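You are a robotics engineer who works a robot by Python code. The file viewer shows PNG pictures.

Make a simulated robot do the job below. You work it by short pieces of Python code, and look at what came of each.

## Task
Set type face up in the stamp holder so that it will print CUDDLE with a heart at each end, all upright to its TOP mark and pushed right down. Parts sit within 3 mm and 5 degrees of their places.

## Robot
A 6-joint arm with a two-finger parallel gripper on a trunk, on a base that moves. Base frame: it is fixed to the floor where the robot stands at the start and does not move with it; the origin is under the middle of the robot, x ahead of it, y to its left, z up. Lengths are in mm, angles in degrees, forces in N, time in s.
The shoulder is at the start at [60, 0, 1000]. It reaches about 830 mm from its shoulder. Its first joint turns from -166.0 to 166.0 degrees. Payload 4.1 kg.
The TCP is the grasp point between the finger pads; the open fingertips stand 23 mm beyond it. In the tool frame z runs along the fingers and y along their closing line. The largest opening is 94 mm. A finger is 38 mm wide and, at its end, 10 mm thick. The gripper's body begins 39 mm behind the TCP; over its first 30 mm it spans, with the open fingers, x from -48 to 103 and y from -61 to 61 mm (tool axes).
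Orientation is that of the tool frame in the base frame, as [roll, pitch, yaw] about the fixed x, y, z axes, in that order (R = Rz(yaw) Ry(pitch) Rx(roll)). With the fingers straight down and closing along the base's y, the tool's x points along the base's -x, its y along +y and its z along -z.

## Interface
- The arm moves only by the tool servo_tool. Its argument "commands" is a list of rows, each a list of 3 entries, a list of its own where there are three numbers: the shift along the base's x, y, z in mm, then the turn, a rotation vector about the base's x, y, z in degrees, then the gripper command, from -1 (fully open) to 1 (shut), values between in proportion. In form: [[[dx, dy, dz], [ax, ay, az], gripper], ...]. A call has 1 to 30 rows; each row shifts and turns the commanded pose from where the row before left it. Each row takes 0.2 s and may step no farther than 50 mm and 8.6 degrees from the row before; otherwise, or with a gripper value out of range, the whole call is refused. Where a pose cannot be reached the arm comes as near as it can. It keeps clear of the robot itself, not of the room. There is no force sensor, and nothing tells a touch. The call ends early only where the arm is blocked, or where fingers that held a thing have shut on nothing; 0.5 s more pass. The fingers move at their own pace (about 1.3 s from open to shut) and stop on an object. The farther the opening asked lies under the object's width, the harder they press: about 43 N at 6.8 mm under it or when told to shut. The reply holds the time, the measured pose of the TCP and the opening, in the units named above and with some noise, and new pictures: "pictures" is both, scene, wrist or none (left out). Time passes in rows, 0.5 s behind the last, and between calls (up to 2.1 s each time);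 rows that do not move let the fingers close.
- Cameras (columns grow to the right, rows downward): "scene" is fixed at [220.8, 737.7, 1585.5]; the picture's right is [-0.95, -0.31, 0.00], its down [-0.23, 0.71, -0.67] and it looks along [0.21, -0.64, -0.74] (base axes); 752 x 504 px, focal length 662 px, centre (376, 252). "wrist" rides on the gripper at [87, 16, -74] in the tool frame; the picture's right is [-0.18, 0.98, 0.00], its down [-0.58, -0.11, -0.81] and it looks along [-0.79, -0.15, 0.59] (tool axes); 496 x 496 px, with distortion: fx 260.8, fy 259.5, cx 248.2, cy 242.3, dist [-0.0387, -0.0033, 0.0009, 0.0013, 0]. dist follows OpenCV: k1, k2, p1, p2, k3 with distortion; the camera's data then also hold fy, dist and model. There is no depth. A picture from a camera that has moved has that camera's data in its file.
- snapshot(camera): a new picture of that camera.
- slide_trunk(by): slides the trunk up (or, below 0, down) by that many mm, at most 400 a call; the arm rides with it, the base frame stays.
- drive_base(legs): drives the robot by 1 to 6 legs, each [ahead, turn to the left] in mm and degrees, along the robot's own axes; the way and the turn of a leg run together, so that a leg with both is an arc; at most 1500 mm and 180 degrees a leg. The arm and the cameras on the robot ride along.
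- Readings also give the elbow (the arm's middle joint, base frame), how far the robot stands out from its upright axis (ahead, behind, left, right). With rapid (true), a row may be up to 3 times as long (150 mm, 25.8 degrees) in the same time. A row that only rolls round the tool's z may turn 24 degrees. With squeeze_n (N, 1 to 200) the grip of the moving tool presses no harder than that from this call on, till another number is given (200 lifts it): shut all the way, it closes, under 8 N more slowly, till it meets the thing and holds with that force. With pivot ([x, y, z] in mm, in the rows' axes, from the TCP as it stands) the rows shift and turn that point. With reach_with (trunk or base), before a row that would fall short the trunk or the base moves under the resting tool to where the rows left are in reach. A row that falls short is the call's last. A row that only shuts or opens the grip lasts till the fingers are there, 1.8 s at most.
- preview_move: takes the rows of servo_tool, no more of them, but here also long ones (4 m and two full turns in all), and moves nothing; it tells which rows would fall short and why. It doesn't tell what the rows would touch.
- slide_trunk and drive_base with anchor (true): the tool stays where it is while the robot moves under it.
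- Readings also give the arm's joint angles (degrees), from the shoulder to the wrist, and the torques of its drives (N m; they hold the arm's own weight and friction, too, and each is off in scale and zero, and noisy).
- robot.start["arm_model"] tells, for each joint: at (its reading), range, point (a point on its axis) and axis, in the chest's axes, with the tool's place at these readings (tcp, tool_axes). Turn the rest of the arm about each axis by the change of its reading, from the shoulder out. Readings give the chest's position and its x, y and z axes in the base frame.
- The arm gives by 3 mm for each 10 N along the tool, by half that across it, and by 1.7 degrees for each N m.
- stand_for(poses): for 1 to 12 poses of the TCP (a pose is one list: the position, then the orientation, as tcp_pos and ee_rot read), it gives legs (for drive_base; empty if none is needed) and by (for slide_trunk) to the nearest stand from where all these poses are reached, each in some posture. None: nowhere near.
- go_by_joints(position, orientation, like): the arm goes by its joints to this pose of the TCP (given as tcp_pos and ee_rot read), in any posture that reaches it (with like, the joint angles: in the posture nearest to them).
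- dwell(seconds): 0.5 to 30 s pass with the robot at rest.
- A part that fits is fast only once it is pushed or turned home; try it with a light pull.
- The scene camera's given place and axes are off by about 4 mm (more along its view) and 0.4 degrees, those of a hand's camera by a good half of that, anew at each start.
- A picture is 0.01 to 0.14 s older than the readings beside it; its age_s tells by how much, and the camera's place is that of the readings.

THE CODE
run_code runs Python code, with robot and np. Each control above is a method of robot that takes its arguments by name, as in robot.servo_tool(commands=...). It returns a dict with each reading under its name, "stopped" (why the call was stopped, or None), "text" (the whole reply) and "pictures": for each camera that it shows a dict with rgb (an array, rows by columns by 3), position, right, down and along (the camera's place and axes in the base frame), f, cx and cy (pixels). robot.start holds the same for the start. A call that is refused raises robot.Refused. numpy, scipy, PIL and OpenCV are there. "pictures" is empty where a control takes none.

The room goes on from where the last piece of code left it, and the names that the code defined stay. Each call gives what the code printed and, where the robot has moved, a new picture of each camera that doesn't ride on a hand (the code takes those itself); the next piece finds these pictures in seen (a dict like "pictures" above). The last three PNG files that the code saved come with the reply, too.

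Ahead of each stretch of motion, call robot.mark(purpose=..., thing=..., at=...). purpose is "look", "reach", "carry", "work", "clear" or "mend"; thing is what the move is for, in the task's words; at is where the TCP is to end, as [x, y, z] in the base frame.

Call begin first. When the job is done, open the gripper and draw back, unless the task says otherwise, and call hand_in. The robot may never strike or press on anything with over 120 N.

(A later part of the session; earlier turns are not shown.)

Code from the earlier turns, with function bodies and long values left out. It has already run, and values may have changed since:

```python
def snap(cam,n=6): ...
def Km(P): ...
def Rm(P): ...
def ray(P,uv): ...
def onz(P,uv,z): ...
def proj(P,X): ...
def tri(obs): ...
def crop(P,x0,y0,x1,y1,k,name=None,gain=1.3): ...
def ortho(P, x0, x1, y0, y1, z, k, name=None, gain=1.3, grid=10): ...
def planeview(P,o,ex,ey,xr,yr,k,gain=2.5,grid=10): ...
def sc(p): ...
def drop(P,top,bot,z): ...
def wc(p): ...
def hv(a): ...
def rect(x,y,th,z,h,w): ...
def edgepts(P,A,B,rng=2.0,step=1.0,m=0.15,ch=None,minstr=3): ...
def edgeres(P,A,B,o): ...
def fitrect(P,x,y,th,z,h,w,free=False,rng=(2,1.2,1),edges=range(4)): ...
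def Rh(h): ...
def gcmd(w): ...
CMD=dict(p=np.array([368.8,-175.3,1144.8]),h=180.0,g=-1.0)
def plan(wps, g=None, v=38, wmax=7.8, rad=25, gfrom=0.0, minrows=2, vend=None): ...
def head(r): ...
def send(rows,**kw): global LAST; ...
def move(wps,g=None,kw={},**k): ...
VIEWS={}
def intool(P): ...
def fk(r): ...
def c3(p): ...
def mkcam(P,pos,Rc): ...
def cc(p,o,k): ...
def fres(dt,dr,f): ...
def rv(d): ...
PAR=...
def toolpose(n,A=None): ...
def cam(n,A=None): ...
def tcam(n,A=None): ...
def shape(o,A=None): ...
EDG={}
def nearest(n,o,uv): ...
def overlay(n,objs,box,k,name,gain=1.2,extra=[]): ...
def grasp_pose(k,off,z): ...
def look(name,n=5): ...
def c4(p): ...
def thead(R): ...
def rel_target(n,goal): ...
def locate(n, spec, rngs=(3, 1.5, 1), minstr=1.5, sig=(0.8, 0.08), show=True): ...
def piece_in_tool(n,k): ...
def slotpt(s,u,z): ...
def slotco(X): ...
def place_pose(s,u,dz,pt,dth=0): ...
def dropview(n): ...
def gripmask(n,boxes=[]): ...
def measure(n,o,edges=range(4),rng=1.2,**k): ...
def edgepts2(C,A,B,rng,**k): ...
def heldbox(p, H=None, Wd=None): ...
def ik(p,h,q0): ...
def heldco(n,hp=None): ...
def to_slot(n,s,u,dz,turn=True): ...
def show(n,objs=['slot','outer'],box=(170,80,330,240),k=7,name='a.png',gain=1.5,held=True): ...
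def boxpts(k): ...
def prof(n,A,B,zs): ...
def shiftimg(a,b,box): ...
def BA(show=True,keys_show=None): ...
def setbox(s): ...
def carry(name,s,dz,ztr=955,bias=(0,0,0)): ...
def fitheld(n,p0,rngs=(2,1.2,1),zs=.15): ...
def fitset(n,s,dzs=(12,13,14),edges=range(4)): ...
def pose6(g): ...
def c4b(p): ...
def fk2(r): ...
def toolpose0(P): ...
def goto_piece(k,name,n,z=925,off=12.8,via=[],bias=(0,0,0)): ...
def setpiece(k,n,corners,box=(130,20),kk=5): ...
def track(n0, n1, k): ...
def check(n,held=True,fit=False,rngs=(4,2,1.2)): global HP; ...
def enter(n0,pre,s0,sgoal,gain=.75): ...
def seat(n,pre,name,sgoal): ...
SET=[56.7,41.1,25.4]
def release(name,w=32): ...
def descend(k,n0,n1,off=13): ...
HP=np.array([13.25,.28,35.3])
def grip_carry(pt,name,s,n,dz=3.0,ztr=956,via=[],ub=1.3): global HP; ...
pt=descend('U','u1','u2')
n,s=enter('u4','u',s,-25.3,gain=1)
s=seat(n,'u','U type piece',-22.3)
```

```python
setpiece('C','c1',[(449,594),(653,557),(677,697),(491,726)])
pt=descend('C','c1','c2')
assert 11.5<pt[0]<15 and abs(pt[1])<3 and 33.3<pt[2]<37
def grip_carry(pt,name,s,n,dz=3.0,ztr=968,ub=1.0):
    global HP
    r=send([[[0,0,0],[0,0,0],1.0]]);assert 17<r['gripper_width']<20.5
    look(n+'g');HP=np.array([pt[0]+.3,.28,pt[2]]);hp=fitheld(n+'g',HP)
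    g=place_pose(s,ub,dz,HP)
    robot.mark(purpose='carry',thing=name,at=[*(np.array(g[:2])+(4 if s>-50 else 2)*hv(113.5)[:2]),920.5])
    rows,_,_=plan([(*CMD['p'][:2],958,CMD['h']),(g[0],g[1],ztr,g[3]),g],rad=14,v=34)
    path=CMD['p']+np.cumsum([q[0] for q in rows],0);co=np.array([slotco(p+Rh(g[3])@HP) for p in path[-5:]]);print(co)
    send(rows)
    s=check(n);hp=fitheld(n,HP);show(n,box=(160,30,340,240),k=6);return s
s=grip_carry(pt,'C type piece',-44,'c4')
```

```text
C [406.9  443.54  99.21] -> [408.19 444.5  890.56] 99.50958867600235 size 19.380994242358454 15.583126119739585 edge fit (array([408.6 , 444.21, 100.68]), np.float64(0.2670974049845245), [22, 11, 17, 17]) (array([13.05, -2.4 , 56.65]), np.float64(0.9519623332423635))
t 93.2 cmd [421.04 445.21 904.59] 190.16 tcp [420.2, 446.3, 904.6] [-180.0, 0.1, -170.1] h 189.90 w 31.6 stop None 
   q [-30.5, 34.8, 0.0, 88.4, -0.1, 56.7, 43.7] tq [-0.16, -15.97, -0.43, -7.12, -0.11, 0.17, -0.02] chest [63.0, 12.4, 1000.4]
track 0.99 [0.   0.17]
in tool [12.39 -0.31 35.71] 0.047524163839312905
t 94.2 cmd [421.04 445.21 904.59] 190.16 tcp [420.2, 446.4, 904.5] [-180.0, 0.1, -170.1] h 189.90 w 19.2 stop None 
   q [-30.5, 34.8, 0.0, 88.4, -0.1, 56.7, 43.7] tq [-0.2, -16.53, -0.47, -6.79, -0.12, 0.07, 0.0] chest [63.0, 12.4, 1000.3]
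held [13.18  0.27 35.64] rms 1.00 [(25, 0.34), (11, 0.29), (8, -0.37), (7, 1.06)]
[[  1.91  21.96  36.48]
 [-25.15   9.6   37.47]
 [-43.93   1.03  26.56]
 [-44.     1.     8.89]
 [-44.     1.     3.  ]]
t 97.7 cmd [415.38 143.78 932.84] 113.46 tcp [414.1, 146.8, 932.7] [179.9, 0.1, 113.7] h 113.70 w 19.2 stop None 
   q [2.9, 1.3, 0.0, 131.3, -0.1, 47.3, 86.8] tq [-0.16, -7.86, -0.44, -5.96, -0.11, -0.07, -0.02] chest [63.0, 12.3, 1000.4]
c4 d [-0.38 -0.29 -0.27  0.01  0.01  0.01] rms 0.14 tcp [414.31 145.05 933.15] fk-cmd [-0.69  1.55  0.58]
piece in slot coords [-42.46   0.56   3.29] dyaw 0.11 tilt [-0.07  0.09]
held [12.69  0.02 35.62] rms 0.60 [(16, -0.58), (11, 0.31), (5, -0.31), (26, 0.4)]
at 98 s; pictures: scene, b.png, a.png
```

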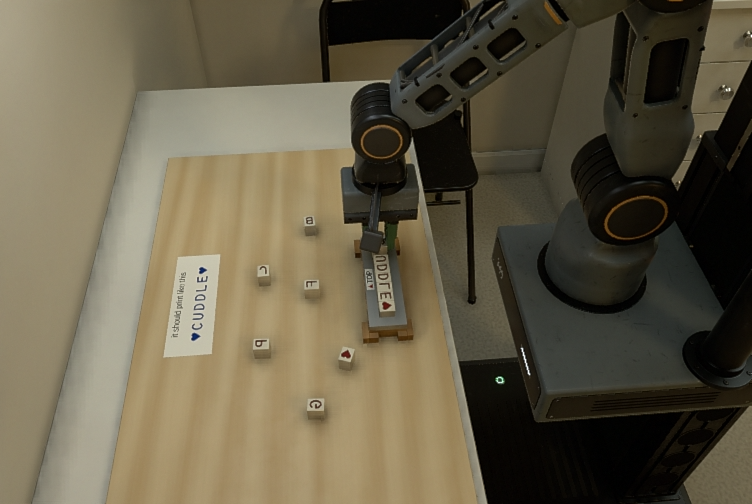

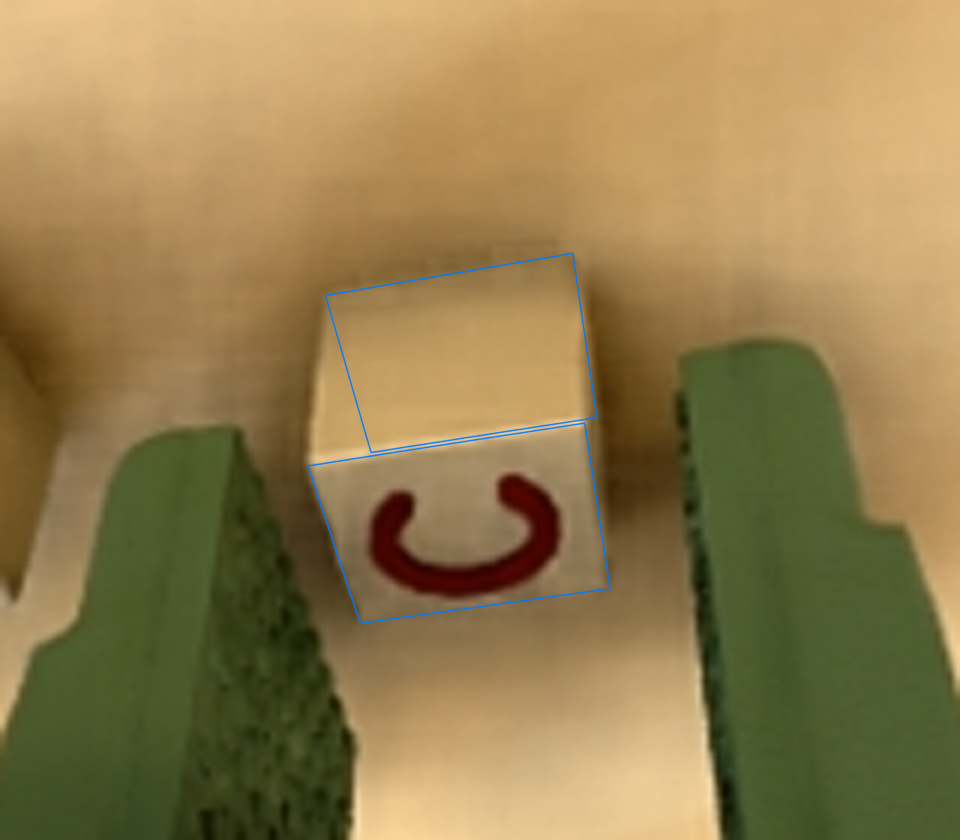

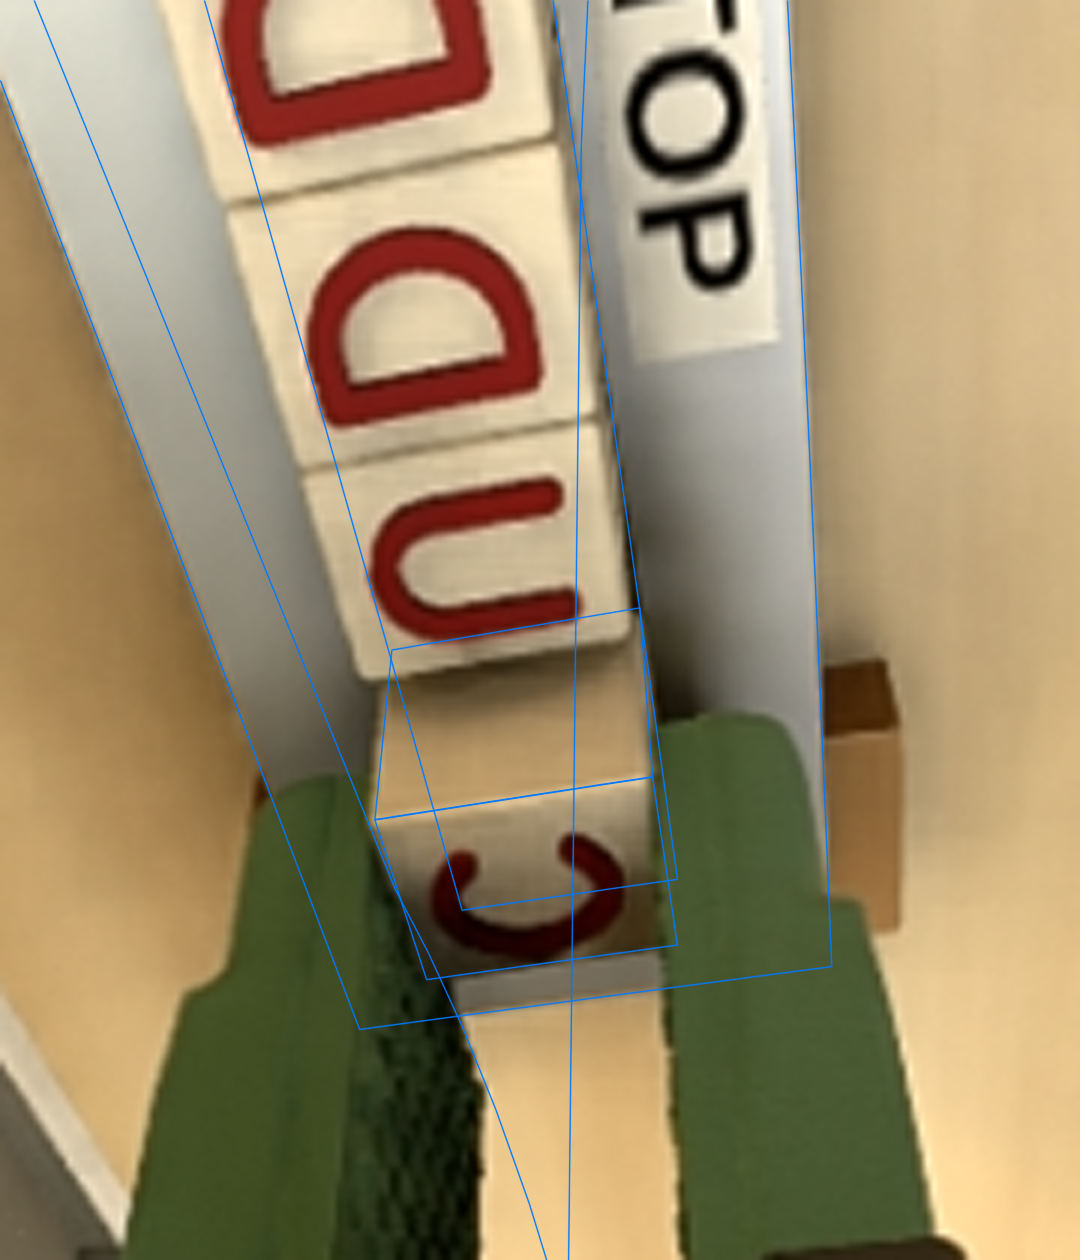

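```python
_measure=measure
def measure(n,o,edges=range(4),rng=1.2,**k):
    _measure(n,o,edges,rng,**k);C=cam(n);c=shape(o)
    for i in edges:
        if (n,o,i) in EDG:
            e=EDG[(n,o,i)];X=c[i]+(c[(i+1)%4]-c[i])*e[:,:1]-C['position'];ok=(X@C['along'])/np.linalg.norm(X,axis=1)>.52
            if ok.sum()>=3: EDG[(n,o,i)]=e[ok]
            else: EDG.pop((n,o,i))
HP=np.array([13.0,.2,35.4]);s=heldco('c4')
n,s=enter('c4','c',s,-41.2,gain=1)
assert s[2]<-2.5
s=seat(n,'c','C type piece',-37.9)
```

```text
piece in slot coords [-42.15   0.47   3.6 ] dyaw 0.11 tilt [-0.07  0.09]
t 98.5 cmd [414.57 144.46 930.14] 113.36 tcp [412.8, 146.1, 929.8] [179.8, 0.1, 113.7] h 113.70 w 19.2 stop None 
   q [2.8, 1.5, 0.0, 131.7, -0.1, 46.6, 86.8] tq [-0.26, -7.72, -0.47, -6.17, -0.12, 0.13, 0.0] chest [63.1, 12.3, 1000.4]
c5 d [-0.52 -0.7  -0.34  0.01  0.   -0.06] rms 0.14 tcp [413.39 144.9  930.05] fk-cmd [-0.66  1.13  0.24]
piece in slot coords [-41.92  -0.38   0.49] dyaw 0.14 tilt [-0.08  0.19]
t 99.6 cmd [414.44 145.73 925.45] 113.36 tcp [412.7, 146.5, 924.3] [179.7, 0.0, 113.5] h 113.50 w 19.2 stop None 
   q [2.6, 2.1, 0.0, 132.2, 0.0, 45.4, 87.1] tq [-0.63, -6.96, -0.45, -4.69, -0.21, 0.78, -0.04] chest [63.3, 12.3, 1000.4]
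c6 d [-0.26 -0.49  0.14  0.01  0.01 -0.02] rms 0.13 tcp [412.99 146.21 924.84] fk-cmd [-1.18  0.97 -0.75]
piece in slot coords [-40.51  -0.14  -4.69] dyaw 0.01 tilt [-0.    0.28]
slip (0.9505345842117333, array([0.03, 0.18]))
t 100.9 cmd [413.52 148.18 917.64] 113.36 tcp [412.6, 149.1, 919.6] [179.7, 0.0, 113.5] h 113.50 w 19.2 stop None 
   q [2.3, 2.8, 0.0, 132.3, 0.1, 44.6, 87.3] tq [-0.6, -5.51, -0.44, -3.38, -0.09, 0.55, 0.0] chest [62.9, 12.1, 1000.5]
c7 d [-0.71 -0.67 -0.2   0.01  0.01  0.01] rms 0.13 tcp [412.31 147.89 920.47] fk-cmd [-0.51  0.38  3.03]
piece in slot coords [-38.65  -0.09  -9.05] dyaw 0.07 tilt [0.08 0.32]
slip (0.9844708049138368, array([0.01, 0.02]))
at 101 s; pictures: scene, a.png, b.png
```

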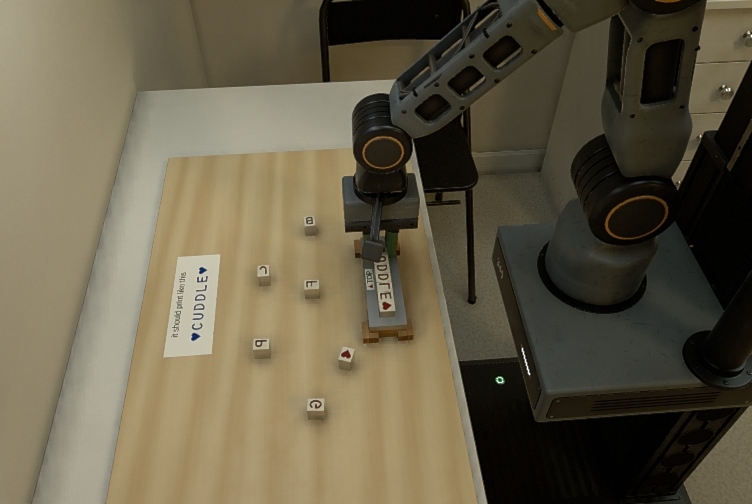

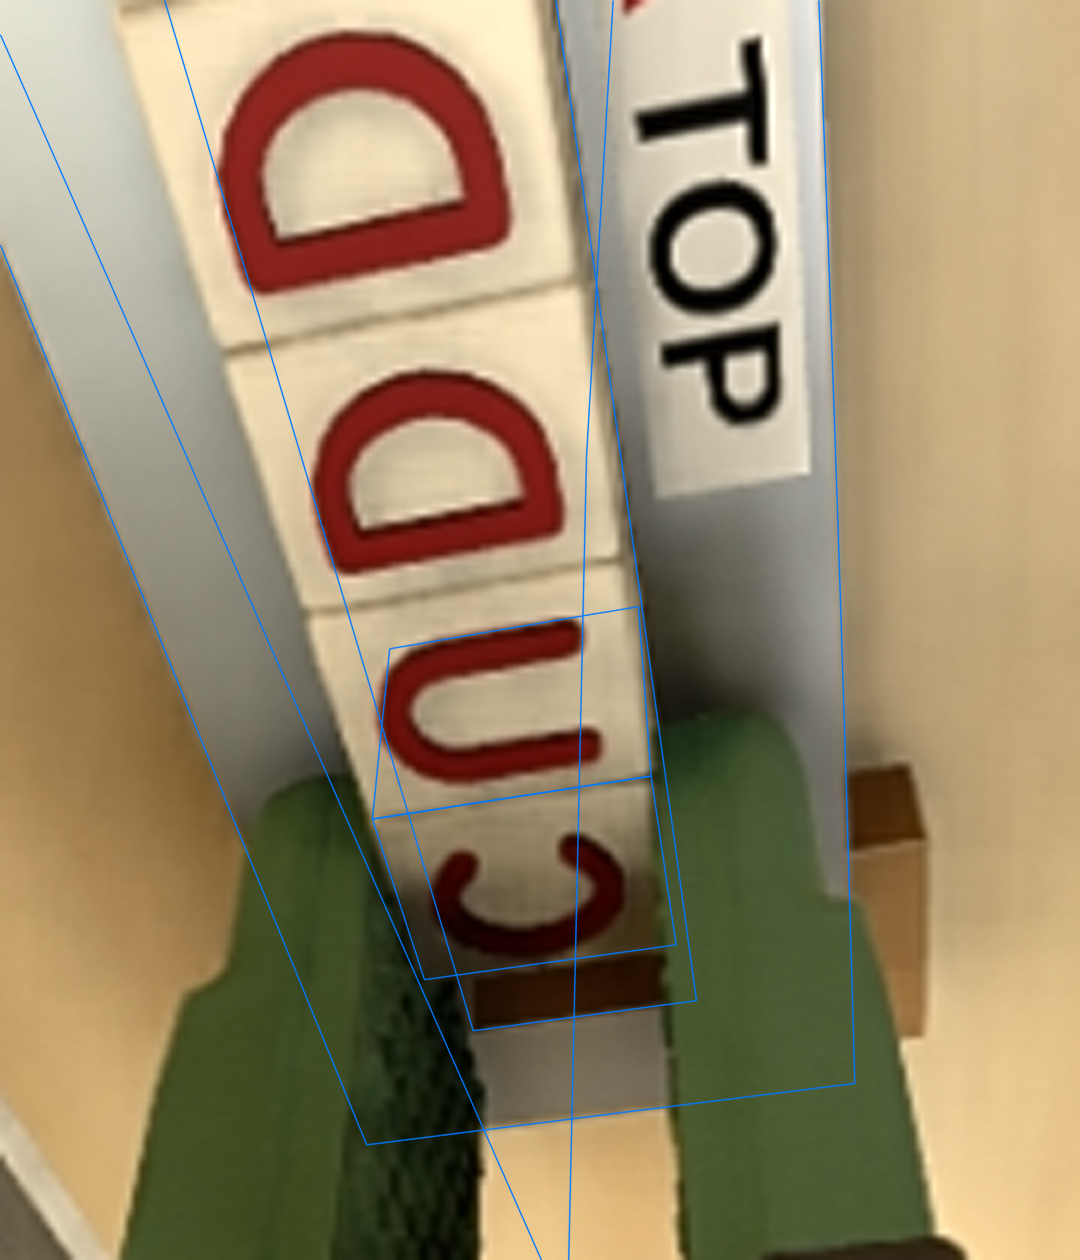

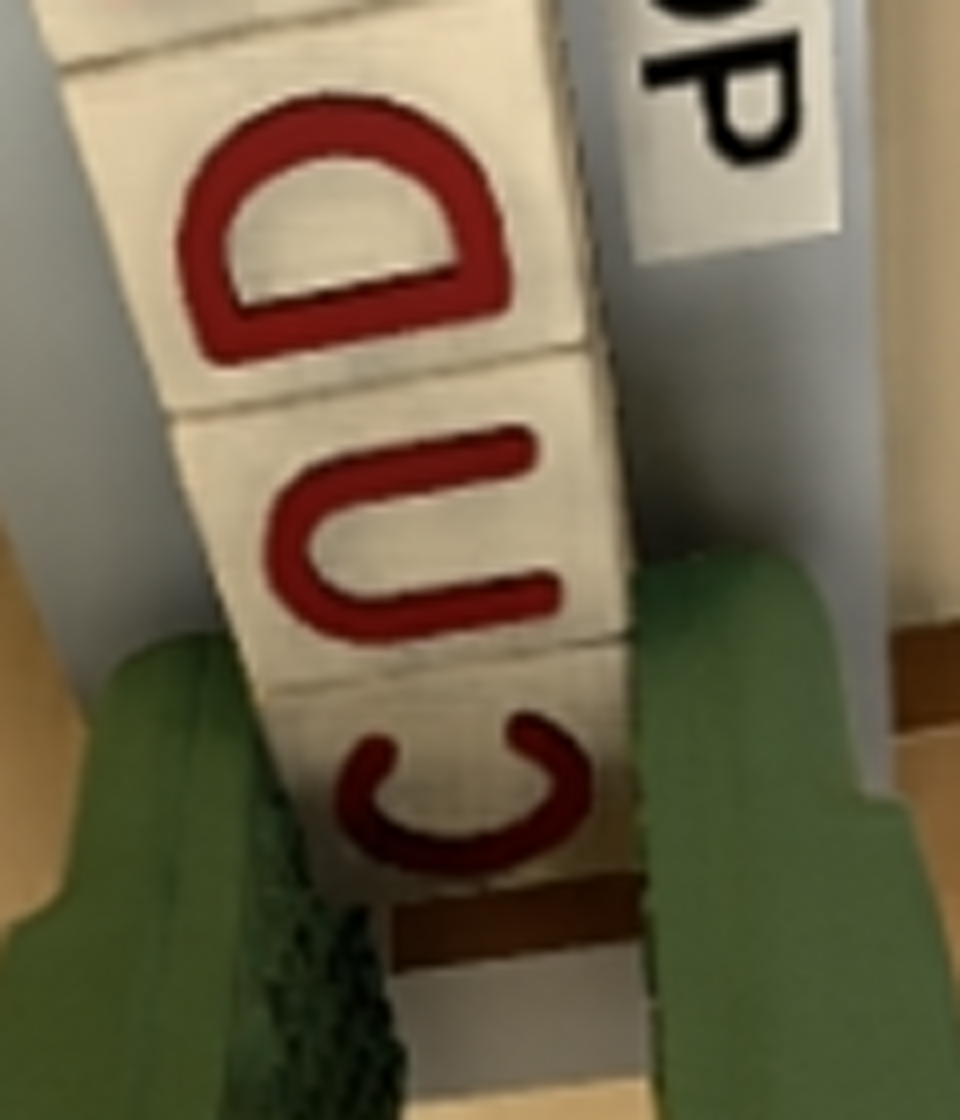

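```python
SET.append(s[0]);release('C type piece')
goto_piece('H2','second heart type piece','h1',z=926,via=[(*CMD['p'][:2],962,CMD['h'])],bias=(1.2,0.6,0));crop(VIEWS['h1'],130,20,370,240,5,'c.png',gain=1.5);
```

```text
t 101.8 cmd [413.52 148.18 919.67] 113.36 tcp [410.6, 149.3, 918.7] [179.7, 0.1, 113.6] h 113.60 w 31.7 stop None 
   q [2.0, 2.7, 0.0, 132.6, -0.1, 44.4, 87.7] tq [-0.03, -7.64, -0.48, -6.16, -0.04, 0.12, -0.03] chest [63.0, 12.2, 1000.3]
13 every row is in reach
t 104.8 cmd [410.92 323.46 926.  ] 183.04 tcp [406.7, 324.0, 925.1] [-180.0, -0.3, -177.2] h 182.80 w 31.7 stop None 
   q [-21.4, 17.1, 0.0, 112.4, 0.3, 50.8, 41.7] tq [0.13, -12.53, -0.43, -6.18, -0.06, -0.01, 0.0] chest [63.0, 12.4, 1000.4]
at 105 s; pictures: scene, a.png, c.png
```

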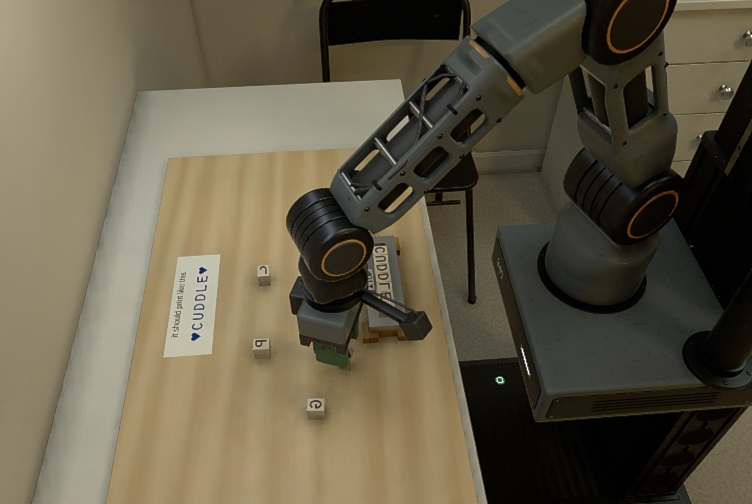

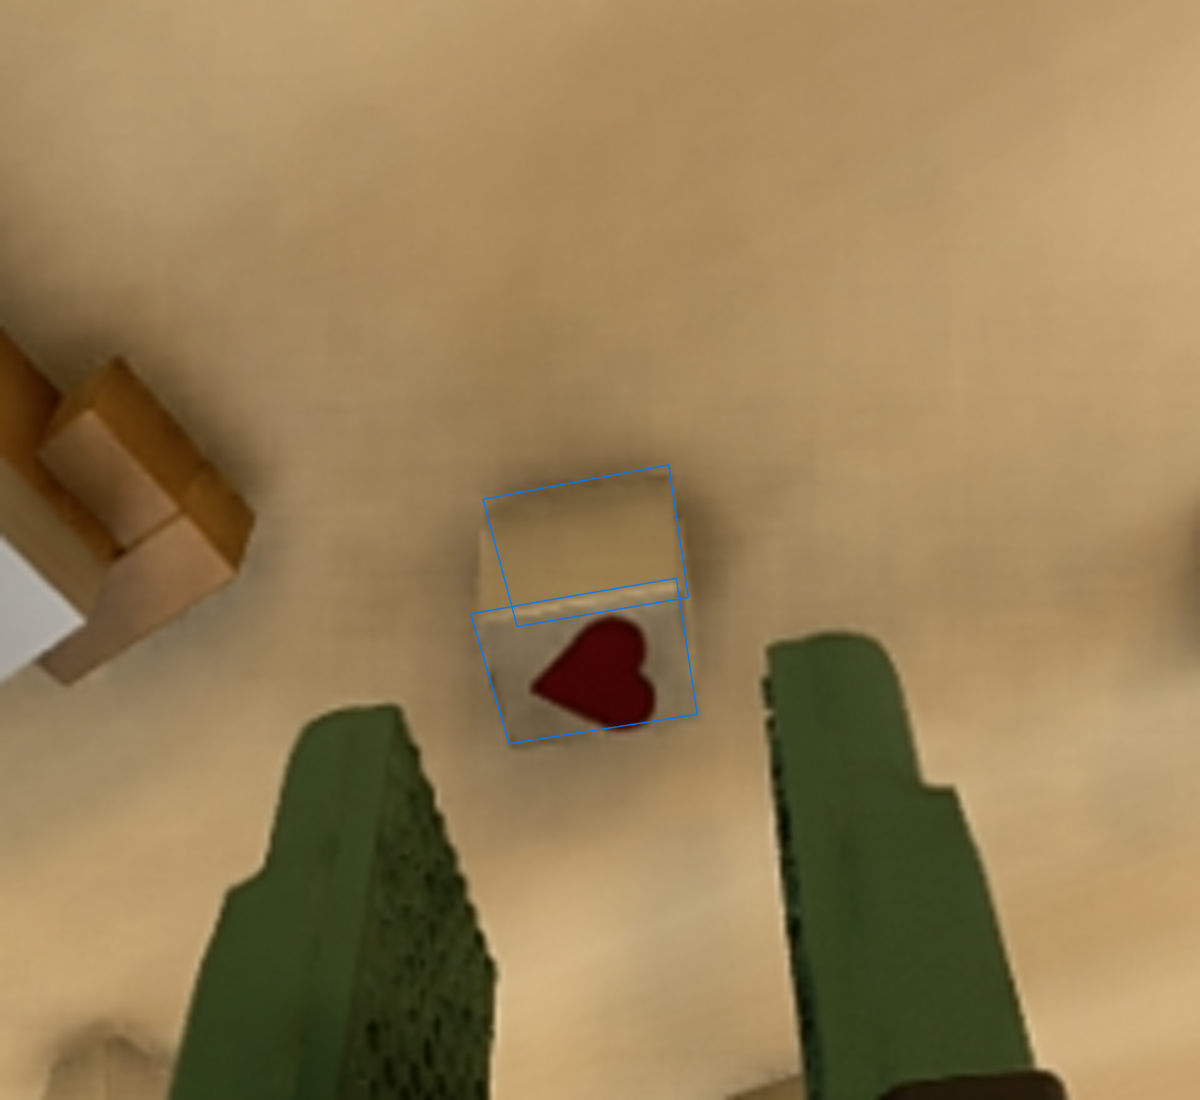

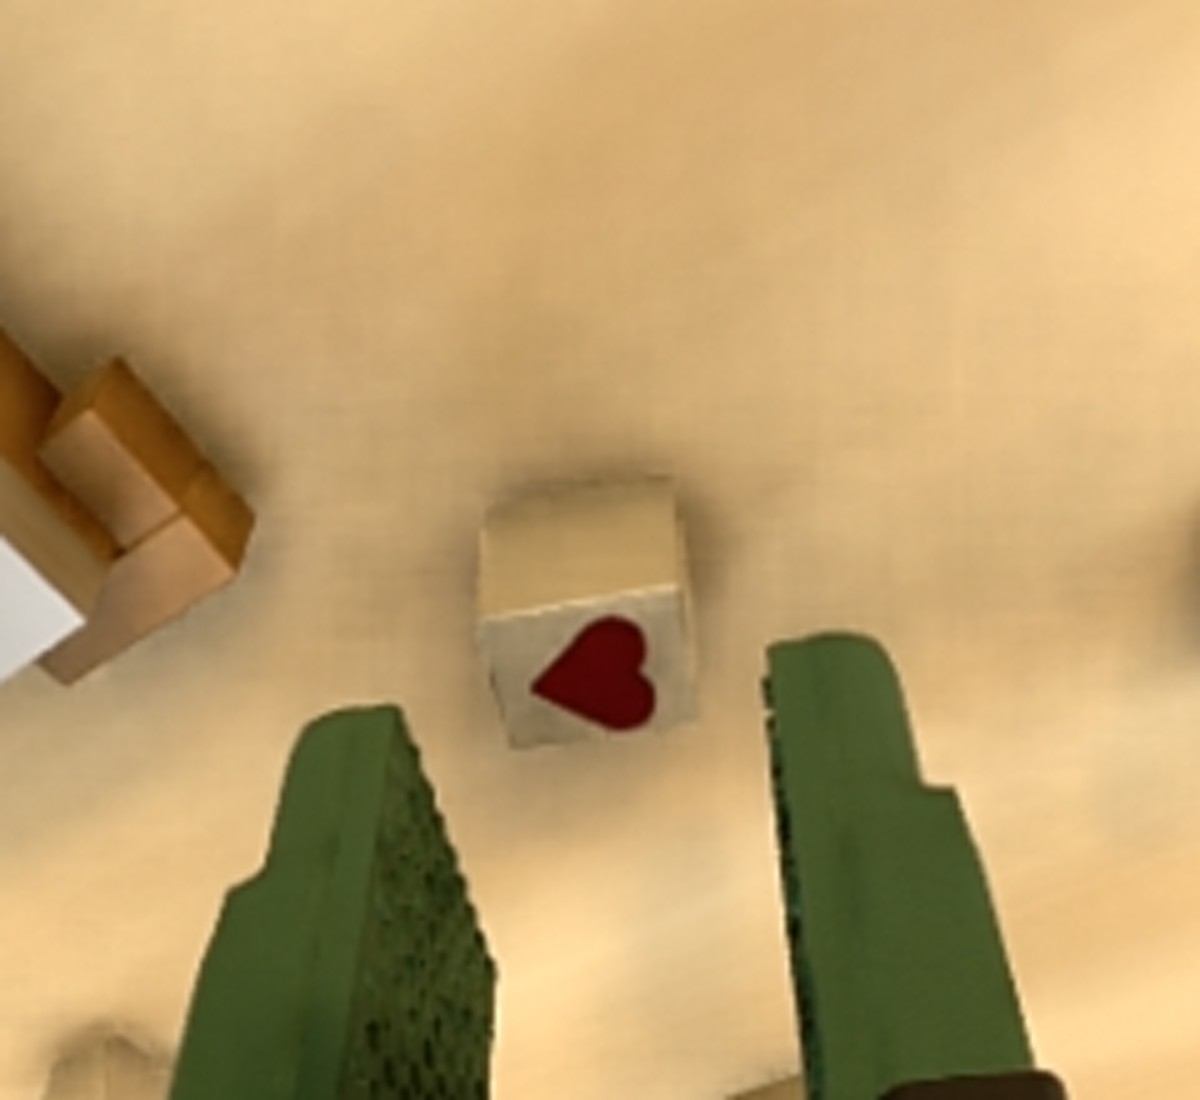

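```python
LB=np.mean([slotco(x) for x in onz(cam('c7'),[cc(p,(160,30),6) for p in[(657,497),(811,472)]],PAR['z'][1])],0);print(LB)
ss=[]
for v in['u6','u7','c4','c5','c6','c7','b1']:
    C=cam(v);e=edgepts(C,slotpt(LB[0],LB[1]-4,PAR['z'][1]),slotpt(LB[0],LB[1]+4,PAR['z'][1]),2.5)
    ss.append(np.median([slotco(x)[0] for x in onz(C,e[:,1:],PAR['z'][1])]))
print(np.array(ss));SL=np.median(ss)
_shape=shape
def shape(o,A=None):
    if o=='label':
        c=slotpt(SL+5,LB[1],0);return rect(c[0],c[1],PAR['hold'][2],PAR['z'][1],10,10)
    return _shape(o,A)
def check(n,held=True,fit=False,rngs=(4,2,1.2),new=True):
    if new: look(n)
    PAR['v'+n]=np.array([-.5,-.4,-.3,0,0,0]);gripmask(n,([proj(tcam(n),heldbox(HP))] if held else [])+[proj(cam(n),setbox(s)) for s in SET if (slotpt(s,0,900)-cam(n)['position'])@hv(113.5)<0])
    locate(n,[('outer',[1,3]),('label',[2])],rngs=rngs[:1],sig=(1.5,.1),show=False)
    locate(n,[('outer',[0,1,2,3]),('slot',[1,2,3]),('label',[2])],rngs=rngs[1:],sig=(1.5,.1))
    if held: return heldco(n)
setpiece('H2','h1',[(477,621),(681,586),(697,721),(513,749)])
pt=descend('H2','h1','h2')
assert 11.5<pt[0]<15 and abs(pt[1])<3 and 33.3<pt[2]<37
s=grip_carry(pt,'second heart type piece',-60,'h4',dz=3.5)
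```

```text
[-18.07  17.3    0.  ]
[-18.14 -18.22 -18.23 -18.15 -18.31 -18.16 -17.98]
H2 [396.94 322.18  93.04] -> [397.8  322.47 890.56] 92.91823891865596 size 19.390702797749782 15.307010812528556 edge fit (array([398.12, 322.43,  92.42]), np.float64(0.36660386472205114), [28, 14, 12, 12]) (array([10.22, -0.32, 55.7 ]), np.float64(-0.031721006142703345))
t 106.0 cmd [412.51 323.17 905.27] 183.01 tcp [409.5, 323.5, 904.3] [-180.0, -0.3, -177.3] h 182.70 w 31.7 stop None 
   q [-21.2, 19.4, 0.0, 113.0, 0.3, 47.8, 41.4] tq [-0.59, -11.97, -0.43, -5.9, -0.12, 0.03, 0.04] chest [63.1, 12.4, 1000.4]
track 0.99 [ 0.67 -0.33]
in tool [12.6   0.11 36.3 ] -0.12021238387362132
t 106.8 cmd [412.51 323.17 905.27] 183.01 tcp [409.2, 323.5, 904.3] [180.0, 0.0, -177.0] h 183.00 w 18.7 stop None 
   q [-21.2, 19.3, 0.0, 113.2, 0.1, 47.5, 41.3] tq [-0.02, -11.75, -0.47, -6.08, -0.11, 0.12, -0.02] chest [63.0, 12.3, 1000.4]
held [12.44  0.22 36.19] rms 0.98 [(19, 0.69), (11, 0.65), (11, -0.83), (26, 0.26)]
[[-25.42  14.08  35.67]
 [-45.12   6.63  36.75]
 [-59.87   1.05  26.94]
 [-60.     1.     9.36]
 [-60.     1.     3.5 ]]
t 110.1 cmd [421.84 128.91 933.93] 113.46 tcp [418.5, 131.2, 933.2] [179.8, -0.1, 113.4] h 113.40 w 18.7 stop None 
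   q [5.7, 1.0, 0.0, 131.5, 0.2, 47.4, 83.9] tq [-0.02, -7.85, -0.39, -6.06, -0.08, -0.07, -0.05] chest [63.0, 12.3, 1000.4]
h4 d [-0.61 -0.51 -0.08  0.    0.    0.01] rms 0.18 tcp [417.66 130.48 934.07] fk-cmd [-3.57  2.07  0.23]
piece in slot coords [-56.81  -2.14   3.67] dyaw -0.00 tilt [0.14 0.12]
held [12.61  0.09 36.21] rms 0.71 [(16, -0.56), (11, 0.31), (5, -0.36), (26, 0.46)]
at 110 s; pictures: scene, b.png, a.png
```

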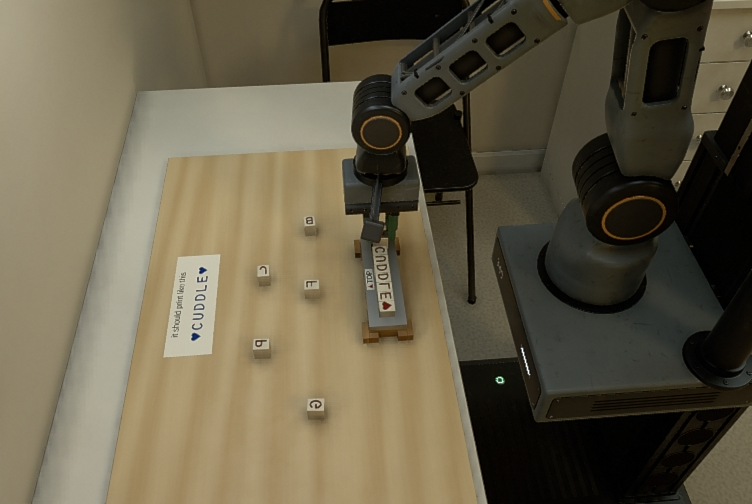

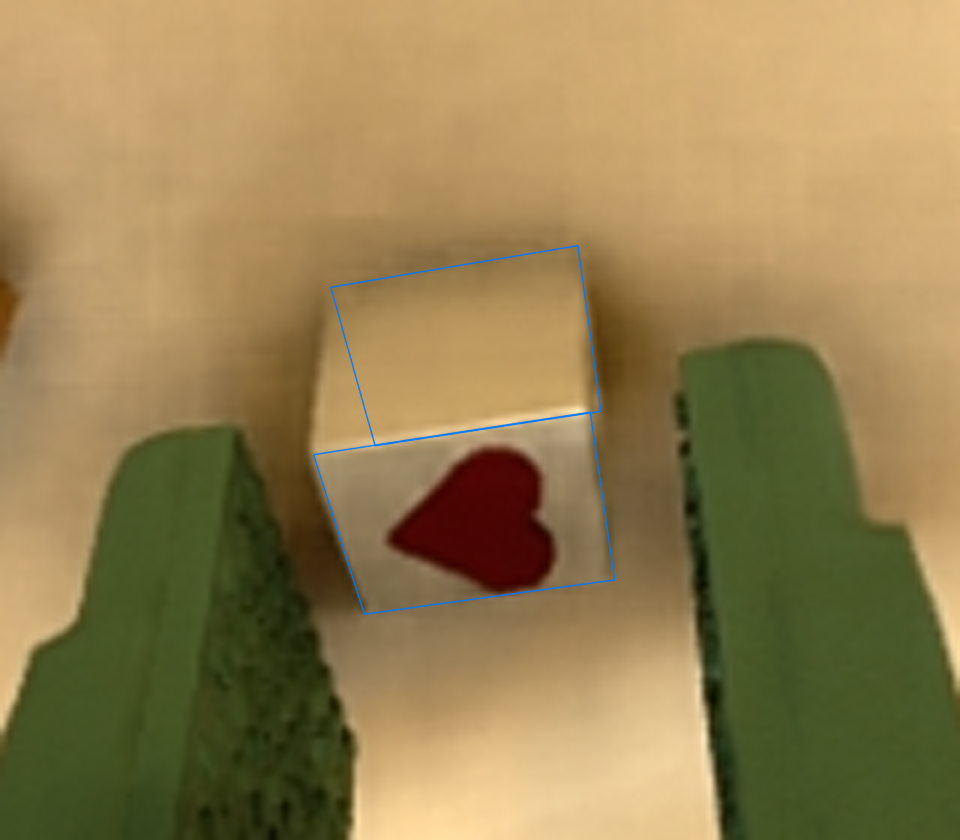

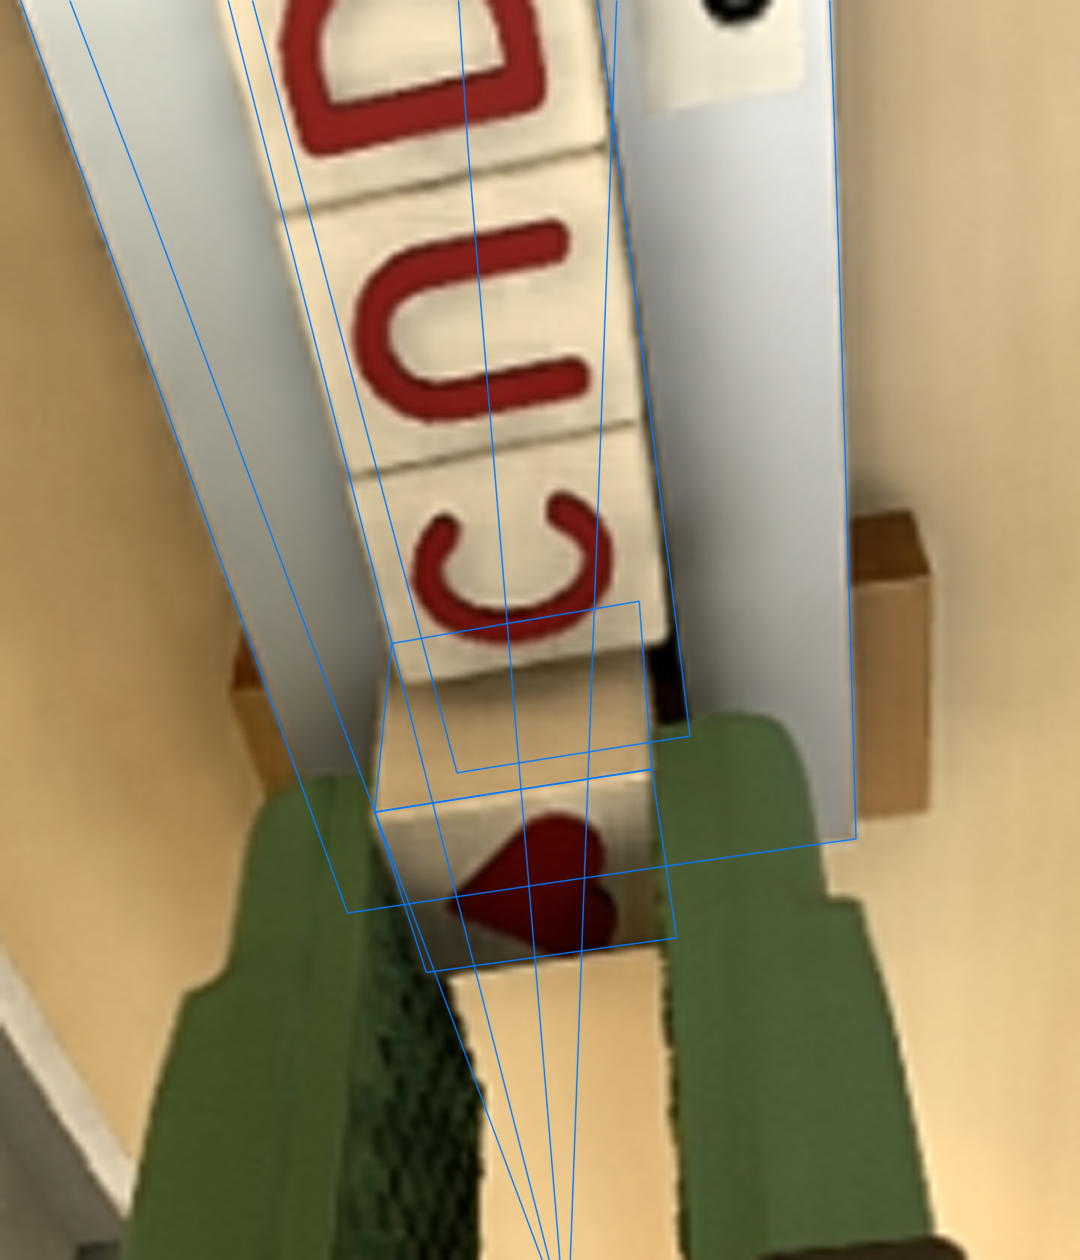

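```python
HP=np.array([13.55,.25,35.4]);s=heldco('h4')
move([to_slot('h4',-54.7,s[1]*.3,1.1)],v=5)
s=check('h5');show('h5',objs=[],box=(160,30,340,240),k=6)
```

```text
piece in slot coords [-56.16  -2.17   4.57] dyaw -0.00 tilt [0.14 0.12]
t 111.1 cmd [422.65 130.86 930.46] 113.46 tcp [421.0, 133.3, 928.6] [179.8, -0.1, 113.4] h 113.40 w 18.7 stop None 
   q [5.7, 2.0, 0.0, 131.2, 0.2, 46.7, 83.9] tq [-0.25, -8.08, -0.47, -6.37, -0.07, 0.06, -0.02] chest [63.1, 12.3, 1000.4]
h5 d [-0.36 -0.22 -0.23  0.01  0.01  0.04] rms 0.14 tcp [420.81 131.64 929.75] fk-cmd [-1.48  1.01 -0.47]
piece in slot coords [-56.35   1.17   0.25] dyaw 0.03 tilt [0.14 0.11]
at 111 s; pictures: scene, a.png
```

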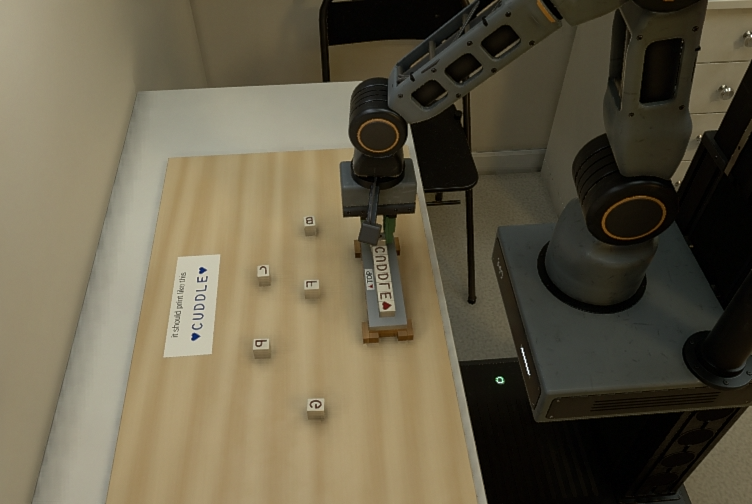

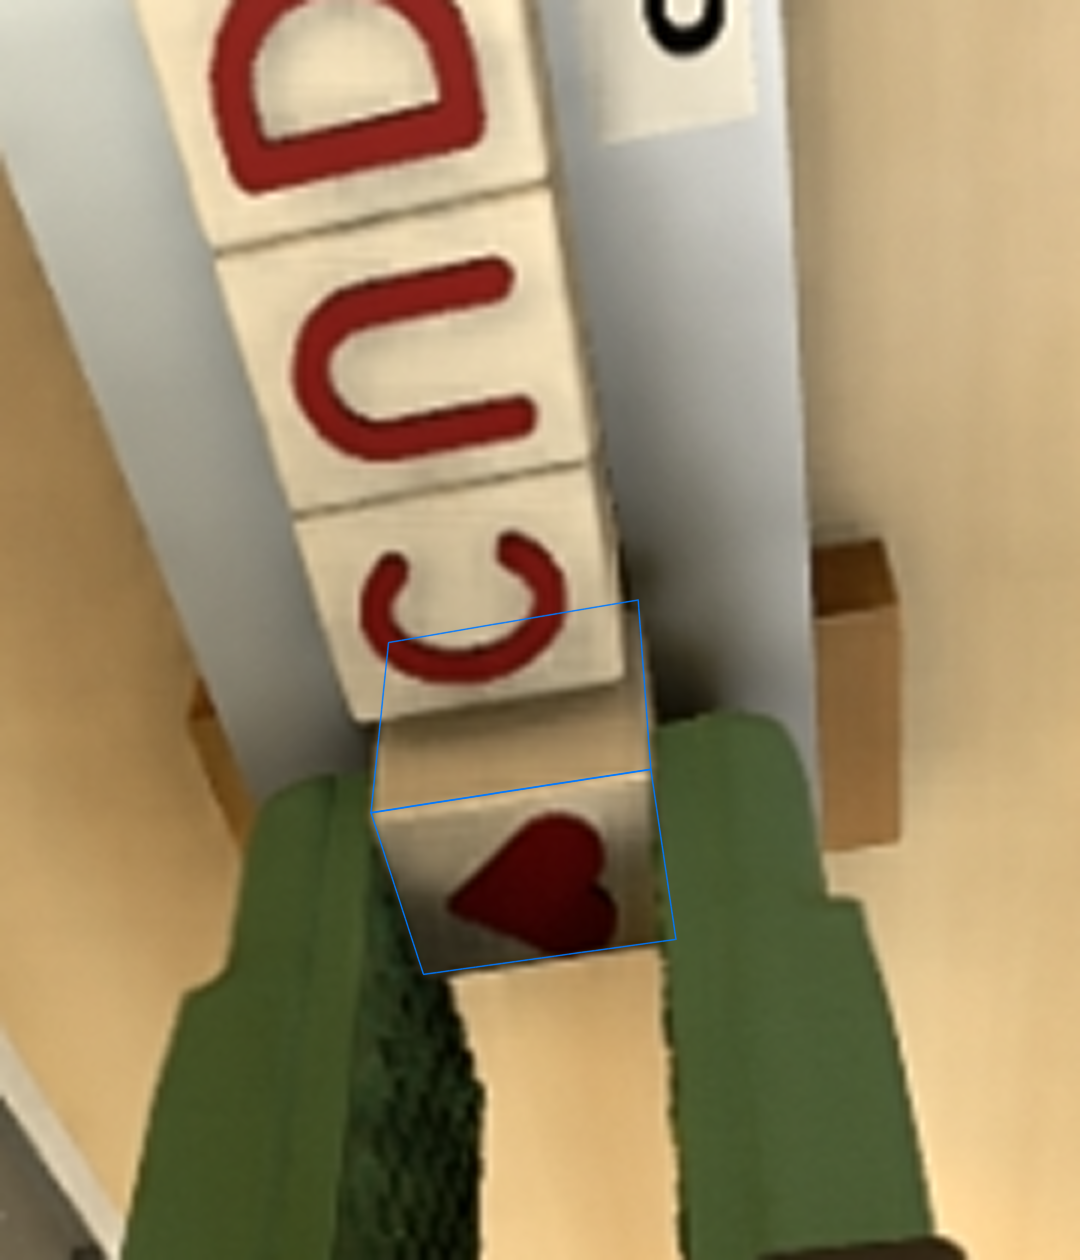

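```python
move([to_slot('h5',-54.9,0,.3,False),to_slot('h5',-54.9,0,-3.4,False)],v=1.8,rad=.4)
s=check('h6');show('h6',objs=[],box=(160,30,340,240),k=6);print(shiftimg('h4','h6',(232,164,266,186)))
```

```text
t 112.3 cmd [421.   131.72 926.81] 113.46 tcp [418.8, 134.6, 925.6] [179.8, -0.2, 113.5] h 113.50 w 18.7 stop None 
   q [5.4, 2.1, 0.0, 131.8, 0.3, 45.8, 84.1] tq [-0.18, -7.21, -0.43, -4.89, -0.1, 0.61, 0.01] chest [63.2, 12.4, 1000.4]
h6 d [-0.33 -0.94 -0.09  0.01  0.01 -0.02] rms 0.14 tcp [419.08 132.4  926.49] fk-cmd [-1.6   1.62 -0.23]
piece in slot coords [-54.92   0.02  -3.  ] dyaw -0.00 tilt [0.2  0.31]
(0.9989027060963069, array([ 0.02, -0.02]))
at 112 s; pictures: scene, a.png
```

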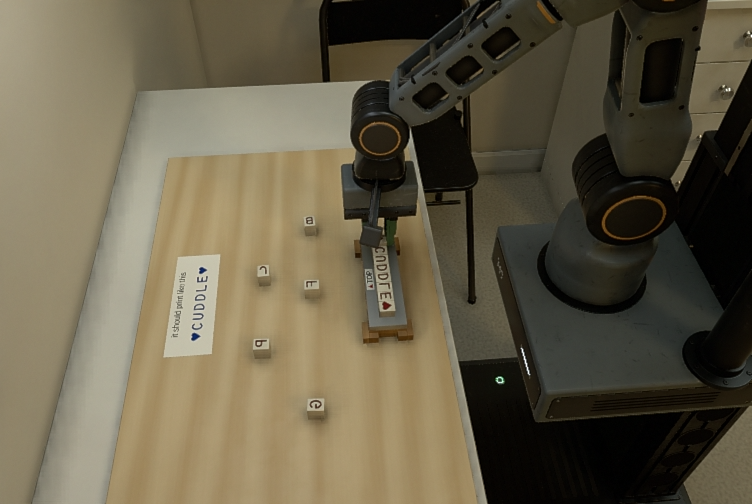

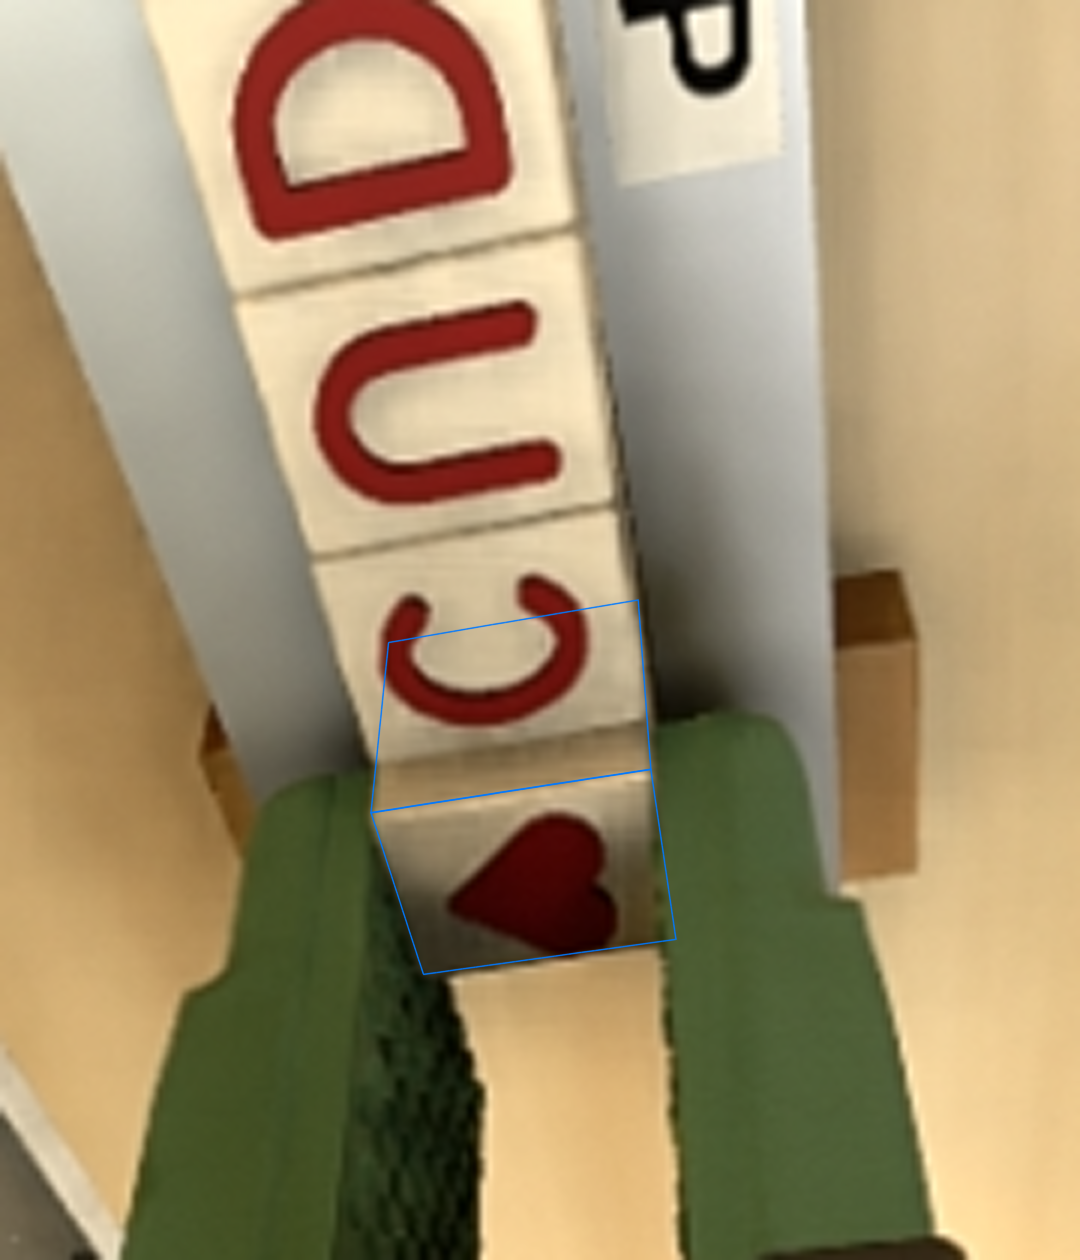

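```python
g=to_slot('h6',-55.2,.2,-12.5,False)
robot.mark(purpose='work',thing='second heart type piece',at=[g[0],g[1],920.5])
move([g],v=3.2)
s=check('h7',rngs=(5,2,1.2));print(shiftimg('h4','h7',(232,164,266,186)));crop(VIEWS['h7'],140,0,360,240,5,'a.png',gain=1.4);
```

```text
t 113.7 cmd [421.28 131.54 917.31] 113.46 tcp [420.3, 133.5, 920.0] [179.7, -0.3, 113.5] h 113.50 w 18.7 stop None 
   q [5.6, 3.0, 0.0, 132.0, 0.5, 44.8, 83.7] tq [0.94, -5.3, -0.43, -4.22, -0.39, -0.14, 0.01] chest [62.6, 12.3, 1000.5]
h7 d [-0.4  -0.25 -0.05  0.    0.01 -0.02] rms 0.13 tcp [419.18 132.5  920.99] fk-cmd [-1.71  1.21  3.73]
piece in slot coords [-54.8    0.1   -8.47] dyaw 0.05 tilt [0.32 0.26]
(0.9880923734004247, array([-0.01,  0.05]))
at 114 s; pictures: scene, a.png
```

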